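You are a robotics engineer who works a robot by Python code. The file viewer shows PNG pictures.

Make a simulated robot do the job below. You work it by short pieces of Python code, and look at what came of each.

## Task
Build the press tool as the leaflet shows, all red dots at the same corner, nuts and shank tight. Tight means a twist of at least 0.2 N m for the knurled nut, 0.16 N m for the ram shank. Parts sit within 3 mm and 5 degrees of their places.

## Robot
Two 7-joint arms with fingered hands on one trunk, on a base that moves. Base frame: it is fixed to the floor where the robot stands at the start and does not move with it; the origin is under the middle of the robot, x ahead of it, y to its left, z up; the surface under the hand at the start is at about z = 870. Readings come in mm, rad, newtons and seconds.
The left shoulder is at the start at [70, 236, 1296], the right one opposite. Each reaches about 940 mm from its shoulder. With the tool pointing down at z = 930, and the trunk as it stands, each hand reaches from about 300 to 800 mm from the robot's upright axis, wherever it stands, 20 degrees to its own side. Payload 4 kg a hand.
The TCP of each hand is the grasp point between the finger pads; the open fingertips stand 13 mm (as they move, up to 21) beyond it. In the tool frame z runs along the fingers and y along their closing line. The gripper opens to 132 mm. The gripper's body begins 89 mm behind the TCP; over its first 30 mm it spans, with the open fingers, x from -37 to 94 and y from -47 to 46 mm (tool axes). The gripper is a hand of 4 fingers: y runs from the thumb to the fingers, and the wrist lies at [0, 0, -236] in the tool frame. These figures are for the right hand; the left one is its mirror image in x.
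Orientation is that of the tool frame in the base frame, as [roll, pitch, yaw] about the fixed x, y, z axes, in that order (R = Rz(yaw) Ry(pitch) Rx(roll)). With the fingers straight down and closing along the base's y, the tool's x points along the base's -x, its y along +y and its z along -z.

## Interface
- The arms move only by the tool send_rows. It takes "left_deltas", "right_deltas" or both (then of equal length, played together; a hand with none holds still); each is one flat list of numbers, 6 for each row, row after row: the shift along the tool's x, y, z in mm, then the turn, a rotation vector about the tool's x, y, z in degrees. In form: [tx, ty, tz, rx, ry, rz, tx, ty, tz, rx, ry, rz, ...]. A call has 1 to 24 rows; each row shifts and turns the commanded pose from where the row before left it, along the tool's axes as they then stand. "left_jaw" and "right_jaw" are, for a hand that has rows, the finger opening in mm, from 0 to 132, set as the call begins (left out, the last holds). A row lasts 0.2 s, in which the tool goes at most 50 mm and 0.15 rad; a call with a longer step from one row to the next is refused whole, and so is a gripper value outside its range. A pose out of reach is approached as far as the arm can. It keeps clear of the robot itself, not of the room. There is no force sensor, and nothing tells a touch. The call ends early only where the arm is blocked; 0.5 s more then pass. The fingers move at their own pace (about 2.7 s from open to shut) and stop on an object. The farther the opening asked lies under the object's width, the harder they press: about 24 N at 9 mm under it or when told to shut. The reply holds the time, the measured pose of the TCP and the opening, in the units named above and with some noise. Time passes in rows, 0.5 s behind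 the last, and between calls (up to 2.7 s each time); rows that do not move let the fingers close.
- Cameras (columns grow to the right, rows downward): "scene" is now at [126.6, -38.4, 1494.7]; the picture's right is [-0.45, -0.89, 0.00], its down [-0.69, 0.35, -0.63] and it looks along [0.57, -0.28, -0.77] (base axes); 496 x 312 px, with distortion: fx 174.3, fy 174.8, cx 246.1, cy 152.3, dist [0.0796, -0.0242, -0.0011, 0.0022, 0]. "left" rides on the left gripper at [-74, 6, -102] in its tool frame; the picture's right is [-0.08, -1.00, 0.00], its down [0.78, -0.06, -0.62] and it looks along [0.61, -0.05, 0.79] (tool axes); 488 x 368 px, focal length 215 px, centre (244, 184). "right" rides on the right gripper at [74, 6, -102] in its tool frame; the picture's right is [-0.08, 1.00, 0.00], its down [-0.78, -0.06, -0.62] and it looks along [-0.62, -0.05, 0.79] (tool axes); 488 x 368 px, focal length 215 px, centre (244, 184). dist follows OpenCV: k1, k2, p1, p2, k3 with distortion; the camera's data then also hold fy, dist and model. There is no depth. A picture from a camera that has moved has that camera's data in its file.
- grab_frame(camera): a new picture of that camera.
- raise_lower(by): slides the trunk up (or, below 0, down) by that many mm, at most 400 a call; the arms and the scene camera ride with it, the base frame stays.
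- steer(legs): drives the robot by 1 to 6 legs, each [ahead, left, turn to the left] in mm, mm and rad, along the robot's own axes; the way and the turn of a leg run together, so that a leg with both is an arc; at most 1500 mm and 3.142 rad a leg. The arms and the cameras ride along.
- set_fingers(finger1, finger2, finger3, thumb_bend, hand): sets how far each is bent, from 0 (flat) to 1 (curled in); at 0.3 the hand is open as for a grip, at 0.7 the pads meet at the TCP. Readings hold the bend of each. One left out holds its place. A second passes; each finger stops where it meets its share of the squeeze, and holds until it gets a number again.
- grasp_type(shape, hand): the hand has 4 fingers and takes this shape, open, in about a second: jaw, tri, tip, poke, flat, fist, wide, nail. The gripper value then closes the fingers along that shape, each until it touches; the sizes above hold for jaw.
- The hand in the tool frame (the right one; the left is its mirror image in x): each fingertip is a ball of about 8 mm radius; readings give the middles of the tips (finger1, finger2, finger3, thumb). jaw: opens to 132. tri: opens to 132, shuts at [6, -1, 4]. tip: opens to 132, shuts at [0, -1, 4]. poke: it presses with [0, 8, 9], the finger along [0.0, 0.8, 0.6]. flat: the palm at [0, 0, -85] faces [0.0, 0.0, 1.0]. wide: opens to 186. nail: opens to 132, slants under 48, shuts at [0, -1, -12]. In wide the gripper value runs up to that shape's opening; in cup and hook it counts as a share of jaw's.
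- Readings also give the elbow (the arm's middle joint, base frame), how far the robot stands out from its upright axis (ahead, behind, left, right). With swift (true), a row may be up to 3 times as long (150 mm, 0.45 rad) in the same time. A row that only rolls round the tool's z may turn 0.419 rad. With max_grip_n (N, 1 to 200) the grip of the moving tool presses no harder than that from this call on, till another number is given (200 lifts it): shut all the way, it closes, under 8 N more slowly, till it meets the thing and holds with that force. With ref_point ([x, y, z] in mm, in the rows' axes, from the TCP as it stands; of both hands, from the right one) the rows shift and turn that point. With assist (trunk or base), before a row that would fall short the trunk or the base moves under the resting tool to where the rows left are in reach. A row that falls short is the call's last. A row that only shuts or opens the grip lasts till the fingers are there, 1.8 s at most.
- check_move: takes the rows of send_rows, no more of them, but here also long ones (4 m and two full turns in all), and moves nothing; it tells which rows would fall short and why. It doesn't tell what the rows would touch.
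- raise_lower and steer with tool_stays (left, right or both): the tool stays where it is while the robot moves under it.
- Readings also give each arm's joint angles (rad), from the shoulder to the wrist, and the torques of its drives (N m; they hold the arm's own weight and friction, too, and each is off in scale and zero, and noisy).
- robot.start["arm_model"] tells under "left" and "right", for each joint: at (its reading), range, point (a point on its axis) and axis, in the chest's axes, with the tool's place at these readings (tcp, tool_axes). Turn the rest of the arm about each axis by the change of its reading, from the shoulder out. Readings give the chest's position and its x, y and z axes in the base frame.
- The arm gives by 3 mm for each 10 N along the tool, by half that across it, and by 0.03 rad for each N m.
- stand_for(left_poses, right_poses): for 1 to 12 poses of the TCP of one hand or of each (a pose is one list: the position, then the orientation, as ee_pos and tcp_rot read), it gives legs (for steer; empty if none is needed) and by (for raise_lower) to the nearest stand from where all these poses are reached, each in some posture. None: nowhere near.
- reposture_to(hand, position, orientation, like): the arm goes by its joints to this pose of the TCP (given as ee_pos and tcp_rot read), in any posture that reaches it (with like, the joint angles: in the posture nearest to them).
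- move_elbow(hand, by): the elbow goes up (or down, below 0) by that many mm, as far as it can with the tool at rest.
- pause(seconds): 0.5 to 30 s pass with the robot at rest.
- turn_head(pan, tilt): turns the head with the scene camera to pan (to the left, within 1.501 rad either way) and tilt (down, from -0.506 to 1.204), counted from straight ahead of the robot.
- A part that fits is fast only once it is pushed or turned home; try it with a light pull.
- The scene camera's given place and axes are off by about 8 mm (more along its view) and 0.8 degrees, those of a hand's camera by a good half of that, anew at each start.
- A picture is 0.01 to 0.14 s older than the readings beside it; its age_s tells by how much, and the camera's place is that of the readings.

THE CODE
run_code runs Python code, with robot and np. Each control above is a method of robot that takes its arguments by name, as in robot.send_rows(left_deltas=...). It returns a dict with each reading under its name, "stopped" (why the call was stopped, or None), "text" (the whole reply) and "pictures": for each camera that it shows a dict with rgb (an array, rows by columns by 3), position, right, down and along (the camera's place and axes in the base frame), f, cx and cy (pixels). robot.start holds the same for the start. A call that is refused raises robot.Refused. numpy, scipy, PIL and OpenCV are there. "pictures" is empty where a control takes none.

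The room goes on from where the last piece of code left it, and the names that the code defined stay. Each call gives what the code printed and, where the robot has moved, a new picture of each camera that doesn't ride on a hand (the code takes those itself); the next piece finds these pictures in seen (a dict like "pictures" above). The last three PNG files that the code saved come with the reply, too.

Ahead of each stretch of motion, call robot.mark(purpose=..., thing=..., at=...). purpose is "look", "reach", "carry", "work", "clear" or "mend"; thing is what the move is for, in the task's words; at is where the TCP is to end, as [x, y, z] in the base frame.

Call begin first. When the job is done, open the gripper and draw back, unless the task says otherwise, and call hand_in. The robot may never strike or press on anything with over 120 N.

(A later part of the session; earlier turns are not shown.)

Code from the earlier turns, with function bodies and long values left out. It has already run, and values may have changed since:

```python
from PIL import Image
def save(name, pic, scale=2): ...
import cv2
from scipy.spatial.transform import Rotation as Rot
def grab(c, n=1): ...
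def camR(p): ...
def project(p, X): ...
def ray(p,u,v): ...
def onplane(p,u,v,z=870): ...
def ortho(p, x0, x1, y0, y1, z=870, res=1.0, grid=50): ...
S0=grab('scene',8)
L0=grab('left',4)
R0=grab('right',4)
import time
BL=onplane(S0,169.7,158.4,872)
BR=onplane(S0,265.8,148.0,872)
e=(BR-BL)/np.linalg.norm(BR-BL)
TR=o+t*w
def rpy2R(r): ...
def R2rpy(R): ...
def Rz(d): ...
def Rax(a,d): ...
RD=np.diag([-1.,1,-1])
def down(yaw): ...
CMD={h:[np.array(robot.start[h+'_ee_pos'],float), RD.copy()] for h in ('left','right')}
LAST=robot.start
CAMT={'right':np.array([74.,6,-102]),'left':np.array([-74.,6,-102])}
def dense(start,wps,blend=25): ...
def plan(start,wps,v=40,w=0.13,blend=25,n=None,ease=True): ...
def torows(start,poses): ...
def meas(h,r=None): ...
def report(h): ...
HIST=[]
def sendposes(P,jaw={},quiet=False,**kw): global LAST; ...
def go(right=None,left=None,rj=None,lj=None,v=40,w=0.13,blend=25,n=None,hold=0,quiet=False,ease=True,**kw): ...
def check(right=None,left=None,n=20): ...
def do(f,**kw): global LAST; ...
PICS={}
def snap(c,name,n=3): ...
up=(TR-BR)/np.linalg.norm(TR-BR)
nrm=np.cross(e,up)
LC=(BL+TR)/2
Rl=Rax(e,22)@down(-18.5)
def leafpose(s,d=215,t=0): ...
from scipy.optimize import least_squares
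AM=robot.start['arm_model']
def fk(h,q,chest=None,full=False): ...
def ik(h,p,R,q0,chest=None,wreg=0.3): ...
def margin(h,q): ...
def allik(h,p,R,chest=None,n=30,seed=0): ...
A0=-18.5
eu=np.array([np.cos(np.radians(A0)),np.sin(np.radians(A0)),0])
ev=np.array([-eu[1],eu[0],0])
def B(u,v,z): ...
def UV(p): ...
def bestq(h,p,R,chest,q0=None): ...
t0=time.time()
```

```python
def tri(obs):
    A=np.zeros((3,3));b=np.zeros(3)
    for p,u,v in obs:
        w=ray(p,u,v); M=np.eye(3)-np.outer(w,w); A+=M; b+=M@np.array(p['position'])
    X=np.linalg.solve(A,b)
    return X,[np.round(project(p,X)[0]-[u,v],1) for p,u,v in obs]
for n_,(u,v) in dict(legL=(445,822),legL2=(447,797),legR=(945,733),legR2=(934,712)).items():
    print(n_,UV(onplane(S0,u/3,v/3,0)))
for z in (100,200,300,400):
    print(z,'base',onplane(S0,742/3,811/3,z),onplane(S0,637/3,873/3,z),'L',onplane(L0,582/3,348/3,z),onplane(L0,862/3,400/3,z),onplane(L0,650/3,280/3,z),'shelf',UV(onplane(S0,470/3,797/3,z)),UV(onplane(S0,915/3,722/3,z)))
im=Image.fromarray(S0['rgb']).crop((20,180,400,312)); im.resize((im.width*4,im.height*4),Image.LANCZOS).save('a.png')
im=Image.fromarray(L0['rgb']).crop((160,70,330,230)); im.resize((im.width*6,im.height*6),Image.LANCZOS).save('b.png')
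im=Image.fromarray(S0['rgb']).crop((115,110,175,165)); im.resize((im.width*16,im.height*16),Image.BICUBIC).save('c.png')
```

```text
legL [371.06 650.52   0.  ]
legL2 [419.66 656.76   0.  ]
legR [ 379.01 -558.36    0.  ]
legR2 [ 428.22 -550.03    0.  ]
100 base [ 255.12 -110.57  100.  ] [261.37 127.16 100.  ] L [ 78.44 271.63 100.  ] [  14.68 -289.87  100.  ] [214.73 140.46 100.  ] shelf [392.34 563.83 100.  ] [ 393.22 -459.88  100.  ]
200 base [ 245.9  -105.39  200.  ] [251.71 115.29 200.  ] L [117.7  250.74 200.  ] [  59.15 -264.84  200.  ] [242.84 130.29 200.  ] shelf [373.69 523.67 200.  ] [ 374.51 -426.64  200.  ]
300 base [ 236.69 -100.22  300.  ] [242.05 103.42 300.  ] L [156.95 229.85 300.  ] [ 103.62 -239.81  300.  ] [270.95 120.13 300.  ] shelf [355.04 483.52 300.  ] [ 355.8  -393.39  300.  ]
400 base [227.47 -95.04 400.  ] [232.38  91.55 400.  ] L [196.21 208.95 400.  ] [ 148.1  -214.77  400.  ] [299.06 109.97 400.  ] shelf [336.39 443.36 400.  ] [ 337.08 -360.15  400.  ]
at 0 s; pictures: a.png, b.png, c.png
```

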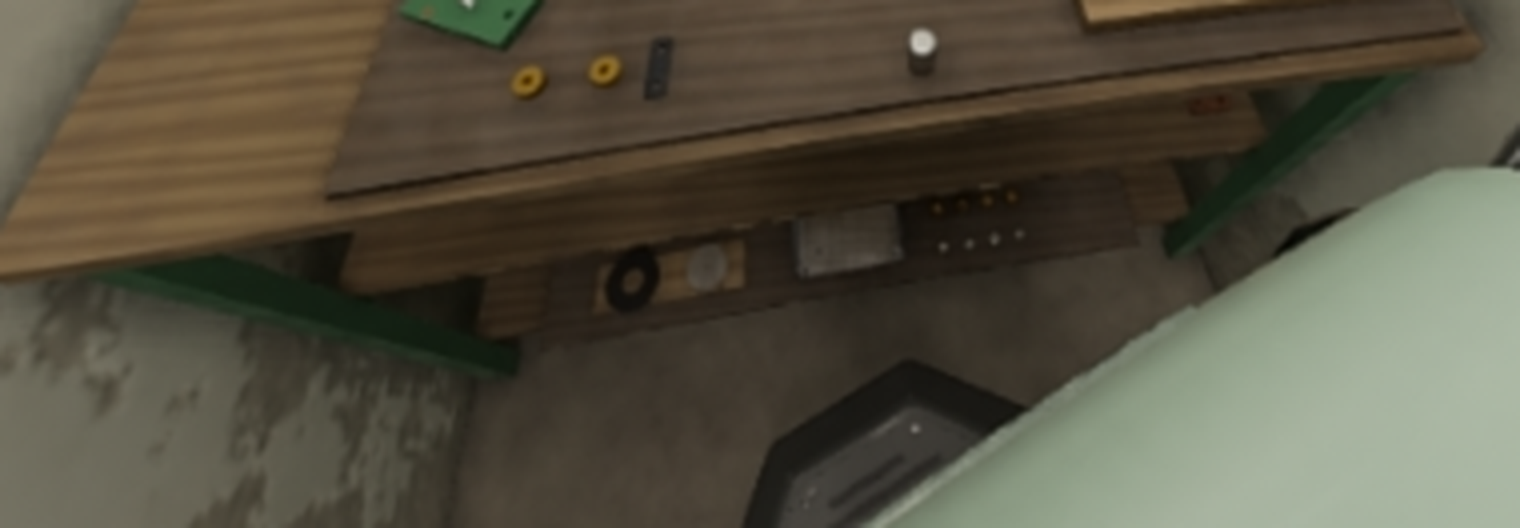

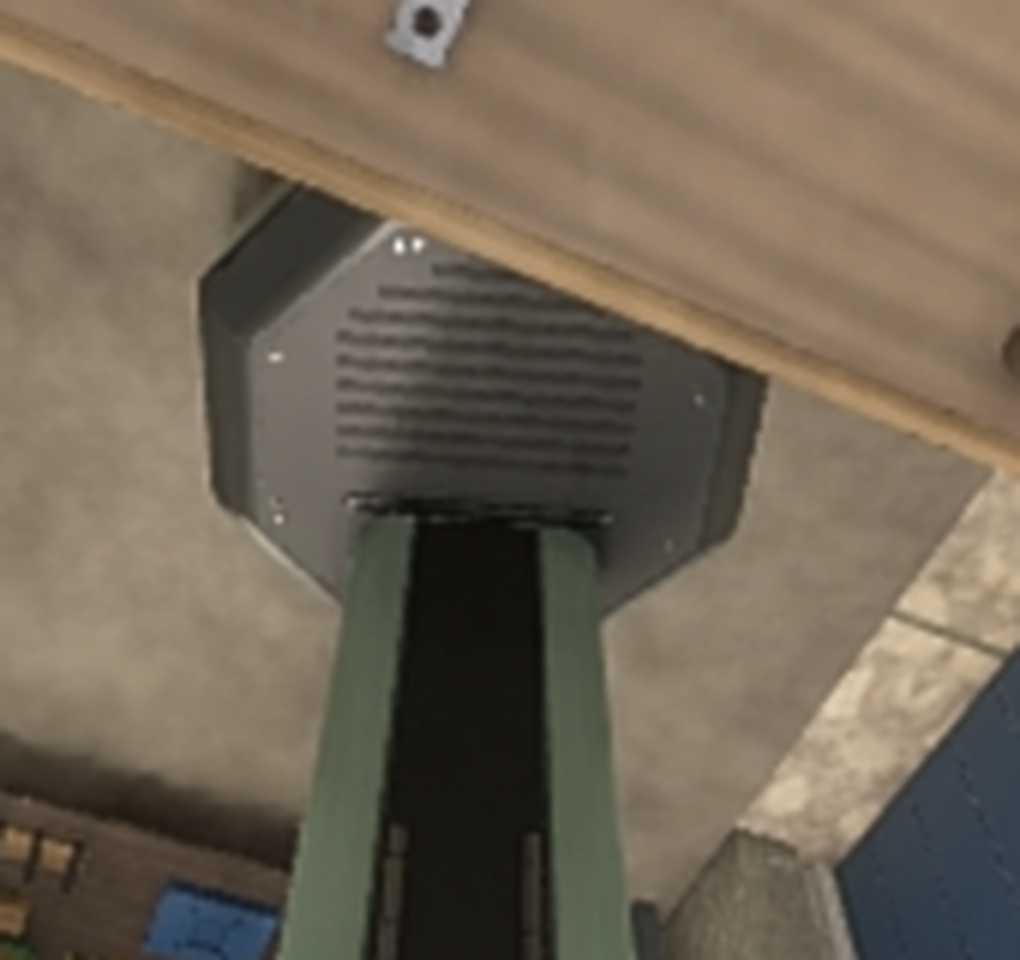

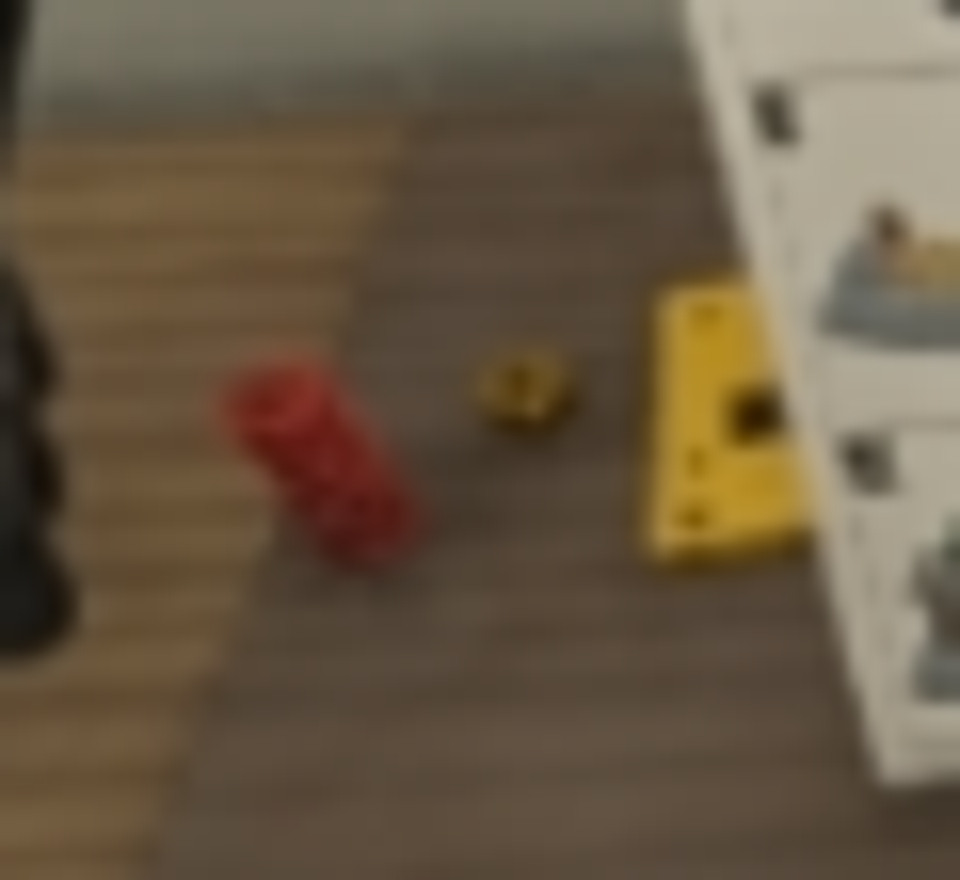

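```python
for n_,(u,v) in dict(sill1=(975,445),sill2=(850,625),door1=(1040,475),door2=(905,640),lw1=(383,205),lw2=(372,355),rw=(815,665)).items():
    print(n_,UV(onplane(L0,u/3,v/3,0)).round())
for n_,(u,v) in dict(rw=(1200,268),rw2=(1215,295),lw=(472,385),lw2=(452,520)).items():
    print(n_,UV(onplane(S0,20+u/4,180+v/4,0)).round())
print('corner line rays (azimuth)')
for (u,v) in ((190,742),(0,985)):
    w=UV(ray(R0,u/3,v/3)); o=UV(R0['position']); print(o,w,[ (uu, (o[1]+w[1]/w[0]*(uu-o[0])).round()) for uu in (940,960,980,1000)])
for (u,v) in ((147,0),(272,535),(400,658),(1000,755)): print(UV(onplane(R0,u/3,v/3,866)).round())
for (u,v) in ((1168,570),(48,745),(275,362),(420,352),(307,686),(1155,562)): print('S',UV(onplane(S0,u/3,v/3,866)).round())
```

```text
sill1 [  77. -604.    0.]
sill2 [-545. -626.    0.]
door1 [  70. -796.    0.]
door2 [-535. -804.    0.]
lw1 [ 63. 695.   0.]
lw2 [-243.  694.    0.]
rw [-734. -612.    0.]
rw [ 358. -588.    0.]
rw2 [ 313. -596.    0.]
lw [369. 716.   0.]
lw2 [199. 703.   0.]
corner line rays (azimuth)
[ 544.57 -332.91 1215.5 ] [ 0.77 -0.46 -0.45] [(940, np.float64(-568.0)), (960, np.float64(-580.0)), (980, np.float64(-592.0)), (1000, np.float64(-603.0))]
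[ 544.57 -332.91 1215.5 ] [ 0.84 -0.5  -0.23] [(940, np.float64(-568.0)), (960, np.float64(-580.0)), (980, np.float64(-592.0)), (1000, np.float64(-603.0))]
[ 588. -571.  866.]
[ 871. -571.  866.]
[ 977. -495.  866.]
[979.  29. 866.]
S [ 381. -583.  866.]
S [363. 691. 866.]
S [965. 699. 866.]
S [964. 466. 866.]
S [385. 452. 866.]
S [ 393. -574.  866.]
at 0 s; pictures: none, as the robot has not moved
```

```python
def bestfull(h,p,R,chest=None,q0=None):
    lo,hi=np.array(AM[h]['range']).T
    best=None
    for q7 in (-2,0,2):
        qq=np.array([1.7,0.5,-2.0,1.6,-1.1,0,q7]) if q0 is None else np.r_[q0[:6],q7]
        def f(q):
            P,Q=fk(h,q,chest)
            m=np.minimum(q-lo,hi-q)[:6]
            return np.r_[P-p,200*Rot.from_matrix(Q@R.T).as_rotvec(),3*np.exp(-m/0.15)]
        s=least_squares(f,qq,bounds=(lo,hi),max_nfev=50)
        if best is None or s.cost<best.cost: best=s
    return best.x,np.linalg.norm(best.fun[:6])
ch=(np.array([66+1.8,25-1.2,1296.7]),np.eye(3))
q0=np.array(LAST['right_joint angles'])
for tgt,RR in ((leafpose(120)[0],Rl),(np.array([500,-290,1120.]),Rl)):
    q1,er=bestfull('right',tgt,RR,ch); print(tgt,q1,er)
    for t in np.linspace(0,1,11):
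        P,Q,pts,_=fk('right',q0+(q1-q0)*t,ch,True)
        print('%.1f'%t,'tcp',UV(P).round(),'dleaf %.0f'%((P-LC)@nrm),'elbow',UV(pts[3]).round(),'wrist',UV(pts[5]).round(),Q[:,2])
RlL=Rax(e,22)@down(-18.5+180)
def leafposeL(s,d=215,t=0): 
    cam=LC+d*nrm+s*e+t*up
    return (cam-RlL@CAMT['left'],RlL)
print(leafposeL(-120)[0],bestfull('left',*leafposeL(-120),ch))
for s in (0,-120): print(bestfull('right',*leafpose(s),ch))
```

```text
[ 587.71 -271.99 1045.39] [ 2.23  0.88 -2.26  2.17 -1.19 -0.14  1.52] 0.006951298228164916
0.0 tcp [ 670. -269. 1114.] dleaf 99 elbow [ 398. -369. 1484.] wrist [ 669. -269. 1351.] [ 0. -0. -1.]
0.1 tcp [ 646. -336. 1106.] dleaf 116 elbow [ 350. -419. 1466.] wrist [ 634. -345. 1341.] [ 0.06  0.02 -1.  ]
0.2 tcp [ 620. -361. 1071.] dleaf 122 elbow [ 316. -456. 1427.] wrist [ 602. -388. 1305.] [ 0.11  0.08 -0.99]
0.3 tcp [ 603. -344. 1027.] dleaf 115 elbow [ 303. -478. 1378.] wrist [ 585. -393. 1257.] [ 0.14  0.17 -0.98]
0.4 tcp [ 597. -292.  988.] dleaf 102 elbow [ 311. -484. 1329.] wrist [ 582. -362. 1213.] [ 0.16  0.26 -0.95]
0.5 tcp [ 597. -222.  965.] dleaf 91 elbow [ 338. -475. 1291.] wrist [ 587. -307. 1186.] [ 0.15  0.33 -0.93]
0.6 tcp [ 598. -150.  960.] dleaf 88 elbow [ 376. -454. 1273.] wrist [ 592. -239. 1179.] [ 0.14  0.35 -0.93]
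0.7 tcp [599. -91. 968.] dleaf 91 elbow [ 418. -425. 1280.] wrist [ 590. -172. 1190.] [ 0.15  0.31 -0.94]
0.8 tcp [604. -56. 984.] dleaf 95 elbow [ 453. -392. 1311.] wrist [ 581. -118. 1211.] [ 0.18  0.22 -0.96]
0.9 tcp [ 618.  -49. 1008.] dleaf 94 elbow [ 471. -360. 1363.] wrist [ 567.  -83. 1237.] [ 0.25  0.07 -0.97]
1.0 tcp [ 644.  -71. 1045.] dleaf 89 elbow [ 467. -331. 1428.] wrist [ 555.  -71. 1264.] [ 0.36 -0.12 -0.93]
[ 500. -290. 1120.] [ 2.65  1.01 -2.36  2.46 -1.31  0.07  1.61] 0.17389189606649022
0.0 tcp [ 670. -269. 1114.] dleaf 99 elbow [ 398. -369. 1484.] wrist [ 669. -269. 1351.] [ 0. -0. -1.]
0.1 tcp [ 639. -329. 1117.] dleaf 128 elbow [ 343. -419. 1472.] wrist [ 627. -340. 1353.] [ 0.06  0.03 -1.  ]
0.2 tcp [ 608. -346. 1094.] dleaf 144 elbow [ 303. -457. 1436.] wrist [ 590. -378. 1327.] [ 0.12  0.11 -0.99]
0.3 tcp [ 587. -321. 1062.] dleaf 146 elbow [ 286. -481. 1388.] wrist [ 569. -379. 1290.] [ 0.15  0.21 -0.97]
0.4 tcp [ 577. -265. 1037.] dleaf 143 elbow [ 292. -489. 1341.] wrist [ 562. -347. 1258.] [ 0.17  0.31 -0.94]
0.5 tcp [ 572. -196. 1029.] dleaf 144 elbow [ 318. -483. 1307.] wrist [ 562. -294. 1244.] [ 0.17  0.38 -0.91]
0.6 tcp [ 565. -131. 1035.] dleaf 154 elbow [ 355. -467. 1296.] wrist [ 559. -232. 1249.] [ 0.16  0.4  -0.9 ]
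0.7 tcp [ 556.  -86. 1050.] dleaf 168 elbow [ 392. -445. 1310.] wrist [ 547. -176. 1268.] [ 0.16  0.35 -0.92]
0.8 tcp [ 551.  -67. 1068.] dleaf 181 elbow [ 416. -422. 1349.] wrist [ 527. -135. 1293.] [ 0.19  0.24 -0.95]
0.9 tcp [ 555.  -78. 1089.] dleaf 188 elbow [ 419. -402. 1404.] wrist [ 502. -115. 1317.] [ 0.26  0.08 -0.96]
1.0 tcp [ 566. -116. 1120.] dleaf 193 elbow [ 395. -389. 1464.] wrist [ 478. -116. 1339.] [ 0.35 -0.12 -0.93]
[ 667.89  -33.08 1045.39] (array([ 2.01,  0.06, -2.04,  1.58, -0.99,  0.08,  1.23]), np.float64(0.001139756742970484))
(array([ 2.17,  0.49, -2.21,  2.01, -1.12, -0.04,  1.75]), np.float64(0.0023511927254928093))
(array([ 2.12,  0.15, -2.19,  1.72, -1.09,  0.09,  1.84]), np.float64(0.001854052062728737))
at 0 s; pictures: none, as the robot has not moved
```

```python
robot.mark(purpose='look',thing='leaflet',at=[500,-290,1120])
r=do(robot.steer,legs=[[66,25,0]])
print(r['text'])
snap('scene','S1',6); snap('left','L1'); snap('right','R1')
```

```text
time_s: 1.7
left_ee_pos: [550.5, 36.0, 1220.9]
left_tcp_rot: [3.14, -0.003, 3.141]
left_gripper_width: 131.9
left_shape: jaw
left_bend: [0.3, 0.3, 0.3, 0.3]
left_fingertips: [[-23.1, 74.6, 4.9], [0.0, 73.5, 5.0], [23.3, 73.4, 4.6], [0.0, -76.3, 4.4]]
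left_joint angles: [2.403, 0.152, -1.958, 1.635, -1.285, 0.805, -1.705]
left_joint torques: [16.19, 4.4, 6.08, -6.21, 0.04, -0.17, 0.1]
left_elbow: [378.9, 283.7, 1545.5]
right_ee_pos: [550.6, -469.1, 1114.3]
right_tcp_rot: [3.14, -0.001, 3.141]
right_gripper_width: 132.1
right_shape: jaw
right_bend: [0.3, 0.3, 0.3, 0.3]
right_fingertips: [[23.0, 73.8, 5.5], [0.3, 74.2, 5.0], [-23.3, 74.1, 5.3], [0.1, -74.7, 4.1]]
right_joint angles: [-0.452, 2.246, 0.264, 1.682, -1.208, 0.562, 0.463]
right_joint torques: [11.85, 15.33, 9.46, -3.67, 0.06, -0.09, -0.01]
right_elbow: [260.6, -477.0, 1485.3]
trunk travel left (down, up): [-775.0, 165.0]
robot x, y, heading: [66.5, 26.4, -0.002]
stands out: [584.0, 288.0, 326.0, 582.0]
chest position: [68.0, 23.3, 1296.4]
chest axes: [[1.0, 0.0, -0.001], [0.0, 1.0, 0.001], [0.001, -0.001, 1.0]]
head pan, tilt: [-0.464, 0.883]
at 2 s; pictures: scene
```

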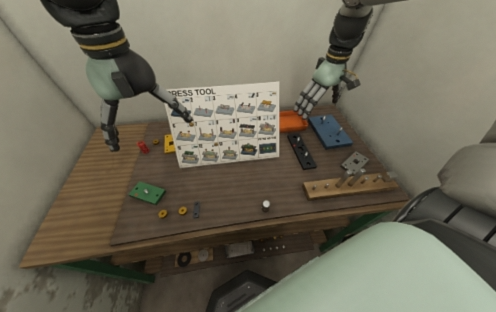

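```python
for h in CMD: CMD[h][0]=CMD[h][0]+np.array([66,25,0])
tgt=np.array([500,-290,1120.])
q1,er=bestfull('right',tgt,Rl)
r=do(robot.reposture_to,hand='right',position=tgt.tolist(),orientation=R2rpy(Rl).tolist(),like=q1.tolist())
CMD['right']=[tgt,Rl.copy()]
print(r['text']); report('right'); report('left')
p=snap('right','R2'); save('a.png',p,3); print(p['position'], meas('right')[0]+meas('right')[1]@CAMT['right'],tgt+Rl@CAMT['right'])
save('b.png',PICS['L1'],3)
```

```text
time_s: 8.9
left_ee_pos: [551.1, 36.6, 1222.4]
left_tcp_rot: [3.14, -0.005, 3.141]
left_gripper_width: 131.9
left_shape: jaw
left_bend: [0.3, 0.3, 0.3, 0.3]
left_fingertips: [[-23.1, 74.6, 4.9], [0.0, 73.5, 5.0], [23.3, 73.4, 4.6], [0.0, -76.3, 4.4]]
left_joint angles: [2.4, 0.152, -1.957, 1.634, -1.286, 0.803, -1.707]
left_joint torques: [15.95, 4.29, 6.4, -6.05, 0.07, -0.05, 0.09]
left_elbow: [378.9, 283.7, 1545.5]
right_ee_pos: [501.2, -291.8, 1120.0]
right_tcp_rot: [-3.139, 0.383, 2.822]
right_gripper_width: 132.1
right_shape: jaw
right_bend: [0.3, 0.3, 0.3, 0.3]
right_fingertips: [[23.0, 73.8, 5.5], [0.3, 74.2, 5.0], [-23.3, 74.1, 5.3], [0.1, -74.7, 4.1]]
right_joint angles: [2.627, 1.028, -2.33, 2.464, -1.339, 0.07, 1.611]
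right_joint torques: [9.03, -10.34, 8.94, -2.79, -0.02, -0.3, -0.05]
right_elbow: [252.4, -496.0, 1456.2]
trunk travel left (down, up): [-775.0, 165.0]
robot x, y, heading: [66.5, 26.4, -0.002]
stands out: [586.0, 288.0, 327.0, 599.0]
chest position: [68.8, 24.3, 1297.6]
chest axes: [[1.0, 0.0, -0.0016], [0.0001, 1.0, 0.0004], [0.0016, -0.0004, 1.0]]
head pan, tilt: [-0.464, 0.883]
right t=8.9 pos [ 501.2 -291.8 1120. ] err [ 1.2 -1.8  0. ] roterr [-0.09  0.09  0.14] w 132.1 q [ 2.63  1.03 -2.33  2.46 -1.34  0.07  1.61] tau [9.03, -10.34, 8.94, -2.79, -0.02, -0.3, -0.05]
left t=8.9 pos [ 551.1   36.6 1222.4] err [0.5 1.1 1.6] roterr [ 0.09  0.29 -0.03] w 131.9 q [ 2.4   0.15 -1.96  1.63 -1.29  0.8  -1.71] tau [15.95, 4.29, 6.4, -6.05, 0.07, -0.05, 0.09]
[ 402.7 -251.1 1186.7] [ 401.82 -252.31 1186.94] [ 400.61 -250.39 1186.85]
at 9 s; pictures: scene, a.png, b.png
```

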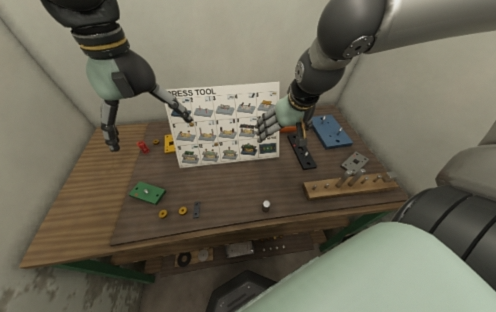

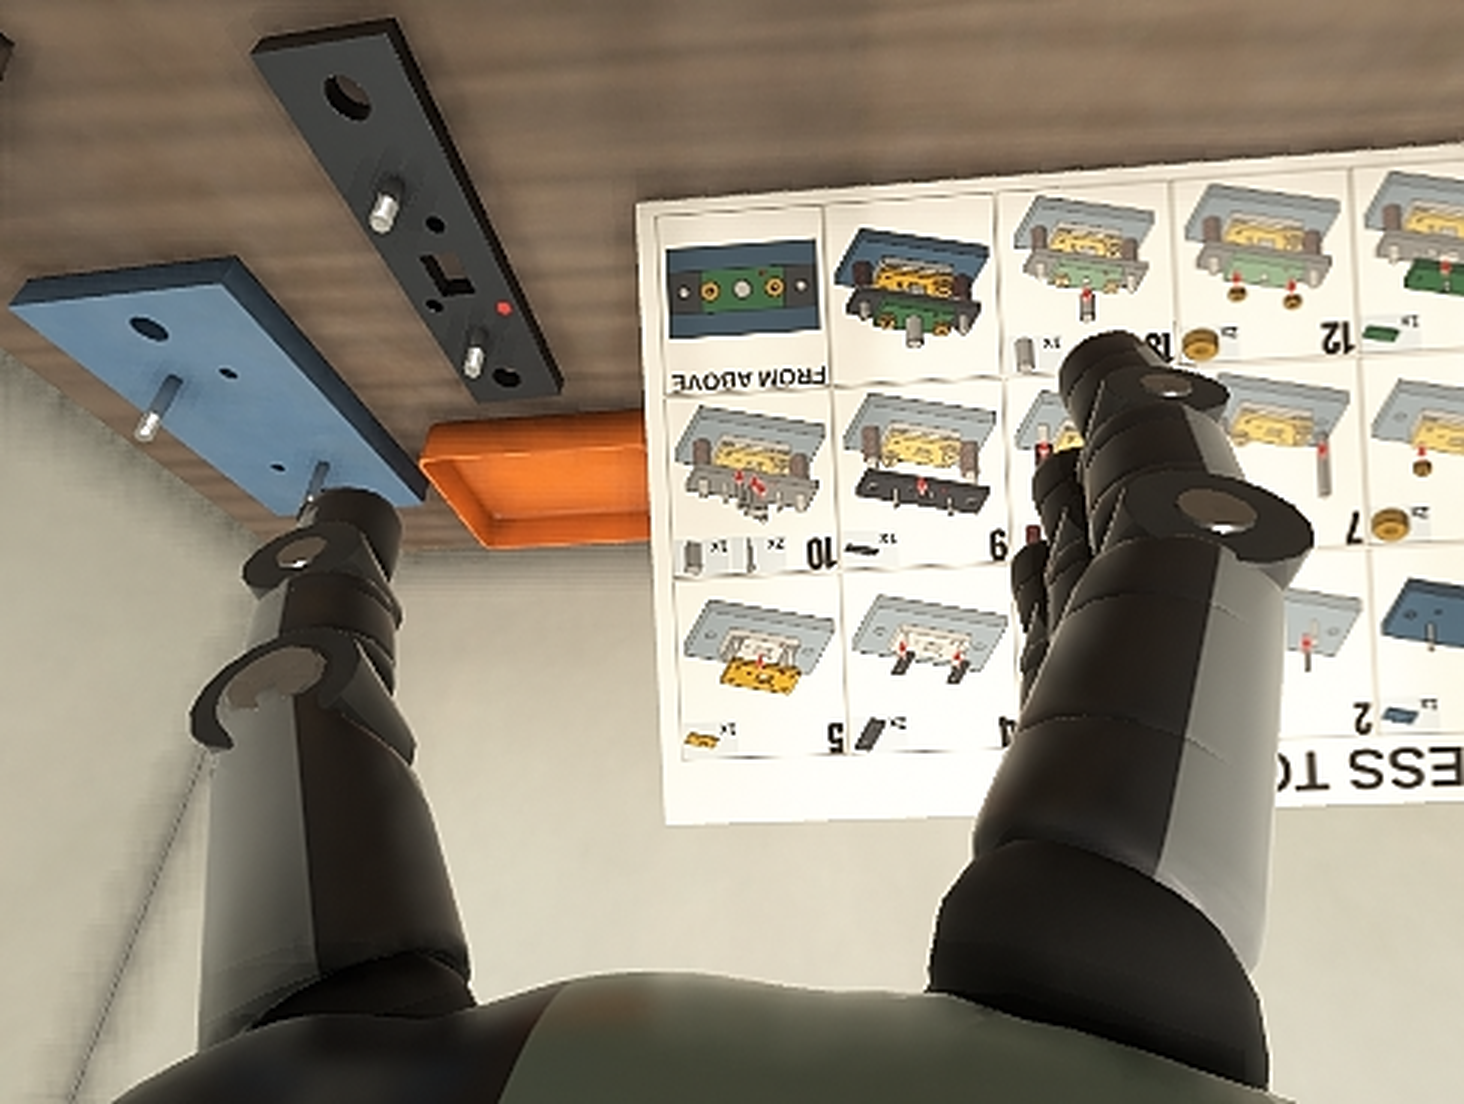

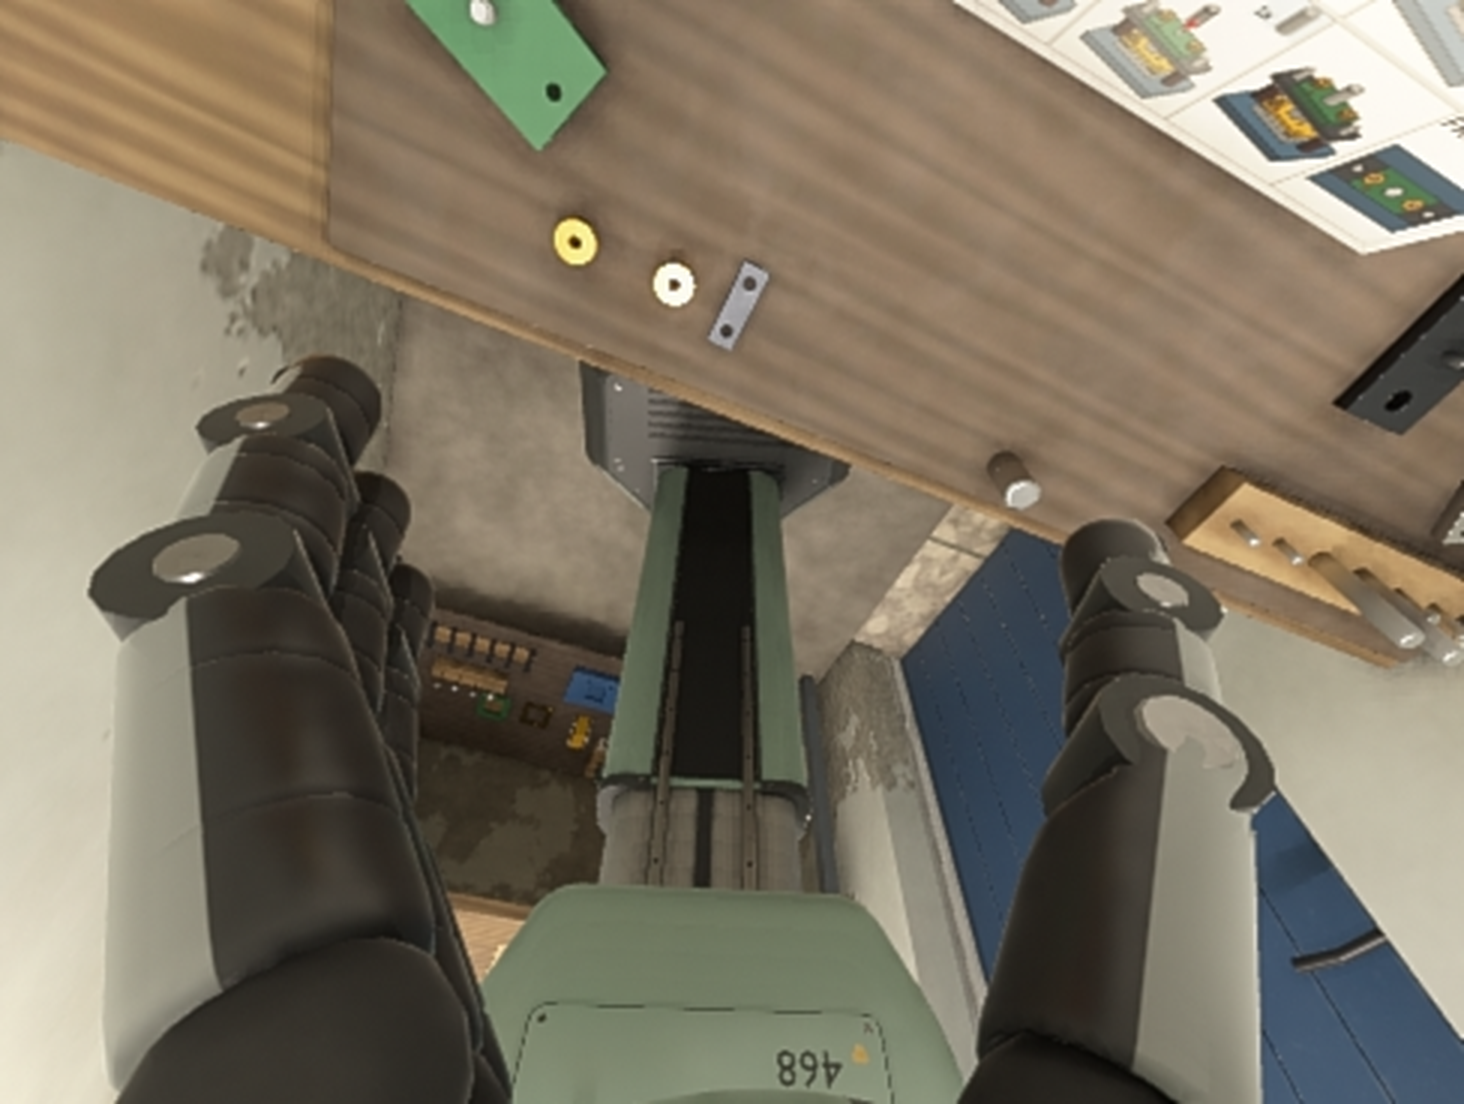

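```python
robot.mark(purpose='look',thing='leaflet',at=leafpose(125,200,-15)[0].round().tolist())
check(right=[leafpose(125,200,-15)],left=[leafposeL(-115,200,-15)])
go(right=[leafpose(125,200,-15)],left=[leafposeL(-115,200,-15)],w=0.145)
pr=snap('right','R3',4); pl=snap('left','L3',4)
def leafrect(p,res=0.3,s0=-225,s1=225,t0=-160,t1=160):
    ss=np.arange(s0,s1,res); ts=np.arange(t1,t0,-res)
    T,S=np.meshgrid(ts,ss,indexing='ij')
    P=LC+S.reshape(-1,1)*e+T.reshape(-1,1)*up
    uv=project(p,P).astype(np.float32)
    return cv2.remap(p['rgb'],uv[:,0].reshape(T.shape),uv[:,1].reshape(T.shape),cv2.INTER_LANCZOS4)
Image.fromarray(leafrect(pr,0.22,-20,230)).save('a.png'); Image.fromarray(leafrect(pl,0.22,-230,40)).save('b.png')
```

```text
every row is in reach
left fingertips at the last pose, as now bent (base frame): [[628.0, -103.0, 1012.0], [649.0, -109.0, 1020.0], [669.0, -116.0, 1029.0], [696.0, 33.0, 1021.0]]
right fingertips at the last pose, as now bent (base frame): [[597.0, -202.0, 1011.0], [618.0, -209.0, 1020.0], [638.0, -216.0, 1028.0], [570.0, -350.0, 1021.0]]
right t=14.3 pos [ 592.7 -278.5 1024.1] err [ 1.   0.1 -0.9] roterr [-0.09  0.09  0.14] w 132.1 q [ 2.12  0.92 -2.2   2.15 -1.22 -0.2   1.48] tau [13.33, -5.4, 11.11, -1.09, 0.08, -0.43, 0.0]
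left t=14.3 pos [ 669.9  -38.9 1025.5] err [-2.   0.8  0.5] roterr [ 0.42  0.1  -0.15] w 131.9 q [ 1.78  0.1  -1.78  1.5  -1.22 -0.12  1.08] tau [20.6, 2.53, 8.64, -1.31, 0.42, -0.45, 0.11]
at 14 s; pictures: scene, a.png, b.png
```

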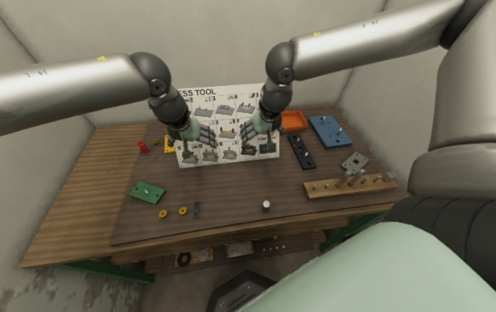

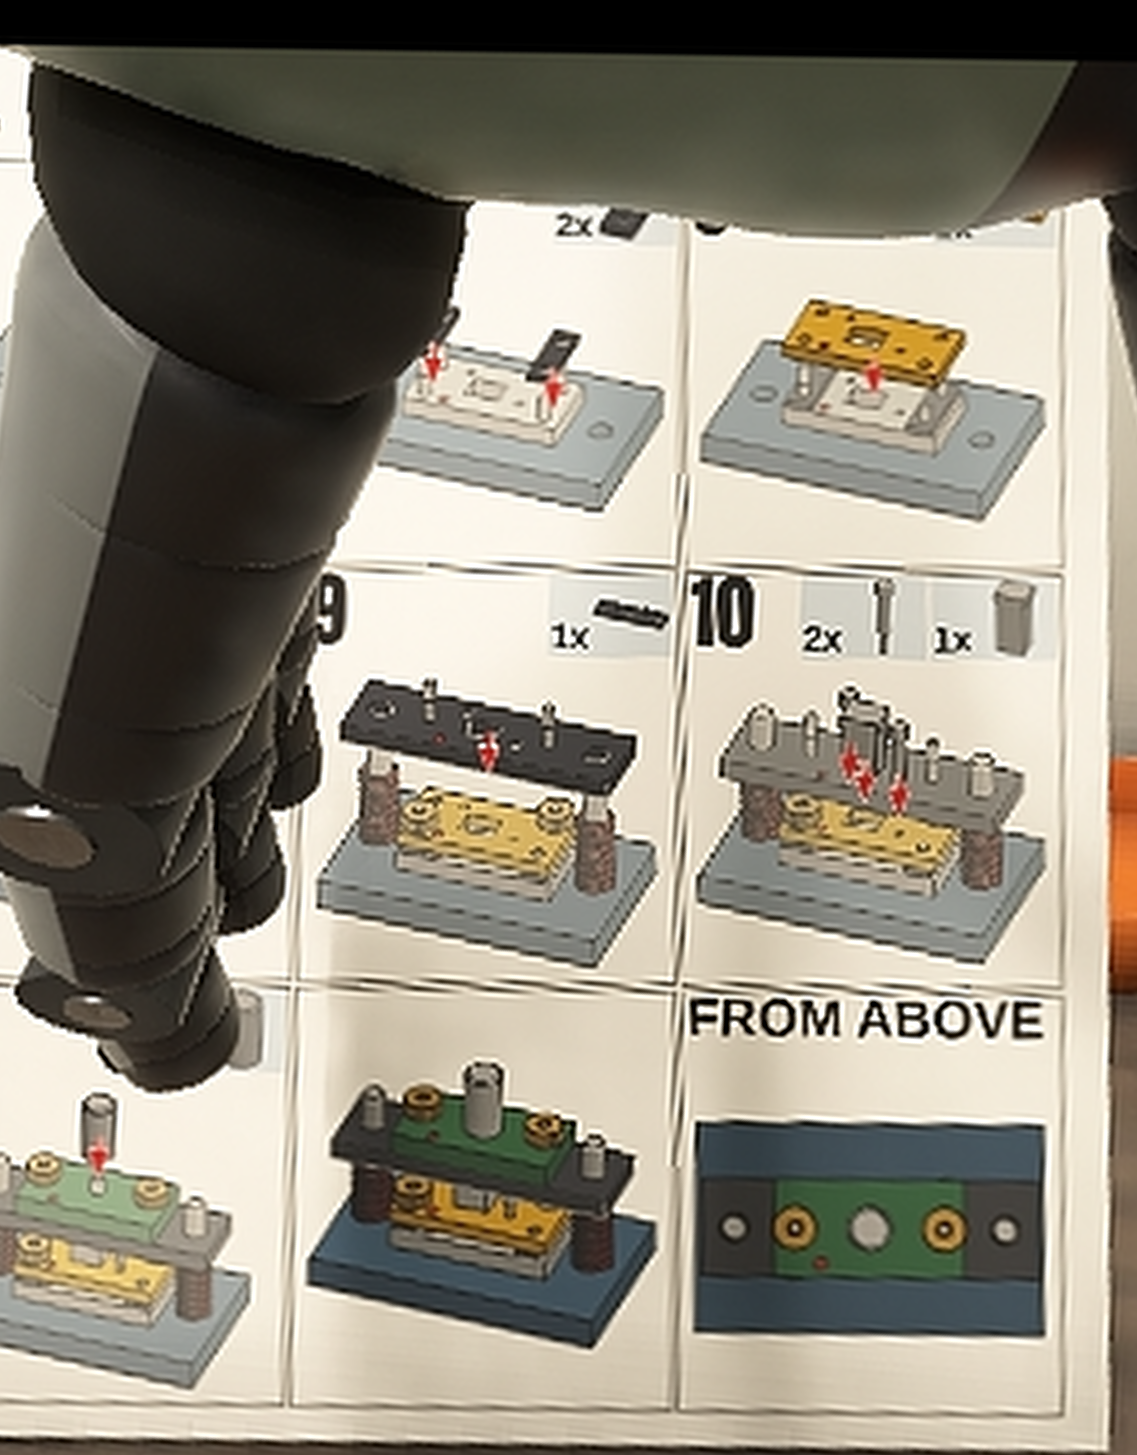

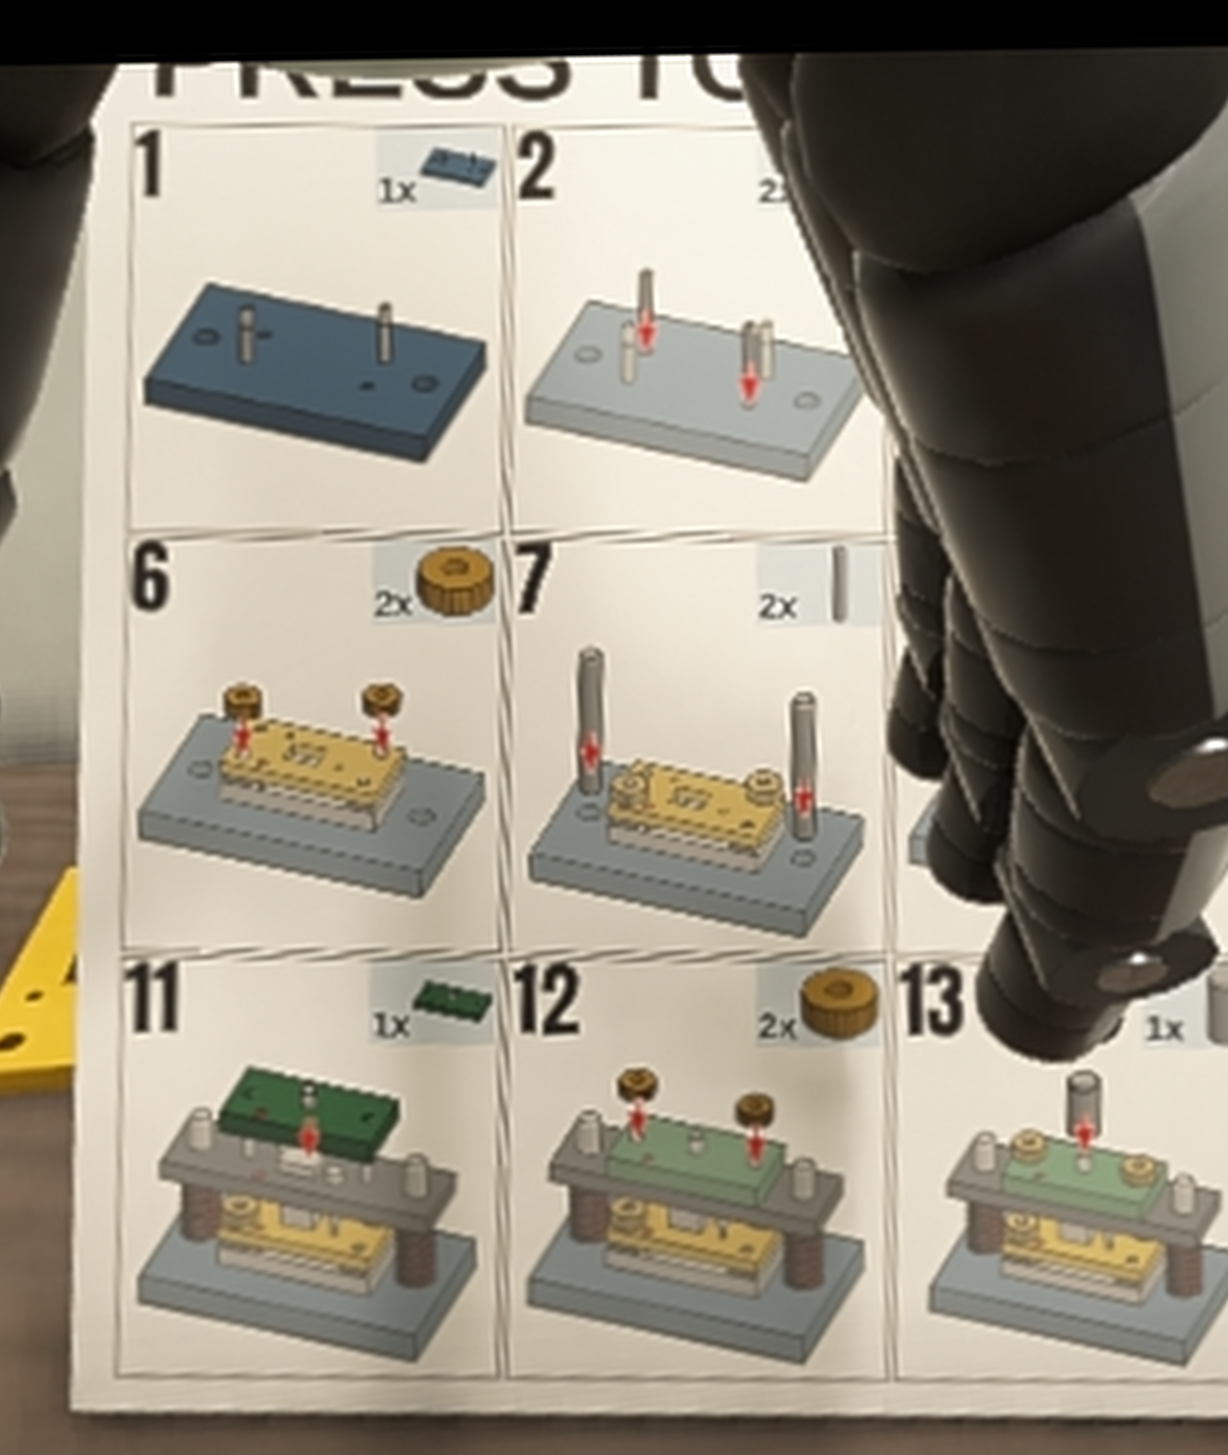

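```python
from PIL import ImageDraw
def crop(p,box,s=6,tick=10,polys=[],pts=[],interp=Image.BICUBIC,gain=1.0):
    x0,y0,x1,y1=[int(b) for b in box]
    a=p['rgb'] if gain==1 else (255*(p['rgb']/255.)**(1/gain)).astype(np.uint8)
    im=Image.fromarray(a).crop((x0,y0,x1,y1)).resize(((x1-x0)*s,(y1-y0)*s),interp)
    d=ImageDraw.Draw(im)
    T=lambda u,v:((u-x0+0.5)*s,(v-y0+0.5)*s)
    if tick:
        for u in range(int(np.ceil(x0/tick))*tick,x1,tick):
            X=T(u,0)[0]; d.line([X,0,X,6],fill=(0,255,255)); d.text((X-8,7),str(u),fill=(0,255,255))
        for v in range(int(np.ceil(y0/tick))*tick,y1,tick):
            Y=T(0,v)[1]; d.line([0,Y,6,Y],fill=(0,255,255)); d.text((8,Y-5),str(v),fill=(0,255,255))
    for pl in polys:
        d.line([T(*q) for q in pl],fill=(255,0,255),width=1)
    for q in pts:
        X,Y=T(*q); d.ellipse([X-1.5,Y-1.5,X+1.5,Y+1.5],fill=(0,255,0))
    return im
def hcat(ims):
    W=sum(i.width for i in ims); H=max(i.height for i in ims); o=Image.new('RGB',(W,H)); x=0
    for i in ims: o.paste(i,(x,0)); x+=i.width
    return o
for k in ('R0','R1','R2','R3','L0','L1','L3'):
    p=PICS[k]; h=p['hand']; P,R=meas(h,p['read'])
    print(k,R.T@(p['position']-P), (R.T@camR(p).T).T.ravel().round(4).tolist())
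crop(PICS['R0'],(90,30,320,220),5).save('a.png')
crop(PICS['R1'],(60,0,320,190),5).save('b.png')
crop(PICS['R2'],(0,0,220,190),5).save('c.png')
```

```text
R0 [  74.81    6.02 -102.52] [-0.0768, 0.997, 0.0011, -0.7848, -0.0598, -0.6169, -0.615, -0.0482, 0.7871]
R1 [  75.      6.02 -101.22] [-0.0759, 0.9971, -0.0004, -0.7845, -0.06, -0.6172, -0.6155, -0.0465, 0.7868]
R2 [  73.67    7.43 -101.61] [-0.0764, 0.9971, -0.0009, -0.7847, -0.0607, -0.6169, -0.6152, -0.0465, 0.787]
R3 [  73.95    6.19 -102.37] [-0.0793, 0.9968, 0.0023, -0.7848, -0.061, -0.6167, -0.6147, -0.0507, 0.7872]
L0 [ -73.49    5.91 -102.01] [-0.0787, -0.9969, -0.0002, 0.7859, -0.062, -0.6152, 0.6133, -0.0486, 0.7883]
L1 [ -72.39    5.4  -101.51] [-0.0789, -0.9969, -0.0015, 0.7848, -0.0612, -0.6167, 0.6147, -0.0498, 0.7872]
L3 [ -72.79    5.18 -100.07] [-0.0774, -0.997, 0.0028, 0.7846, -0.0626, -0.6168, 0.6151, -0.0455, 0.7871]
at 14 s; pictures: a.png, b.png, c.png
```

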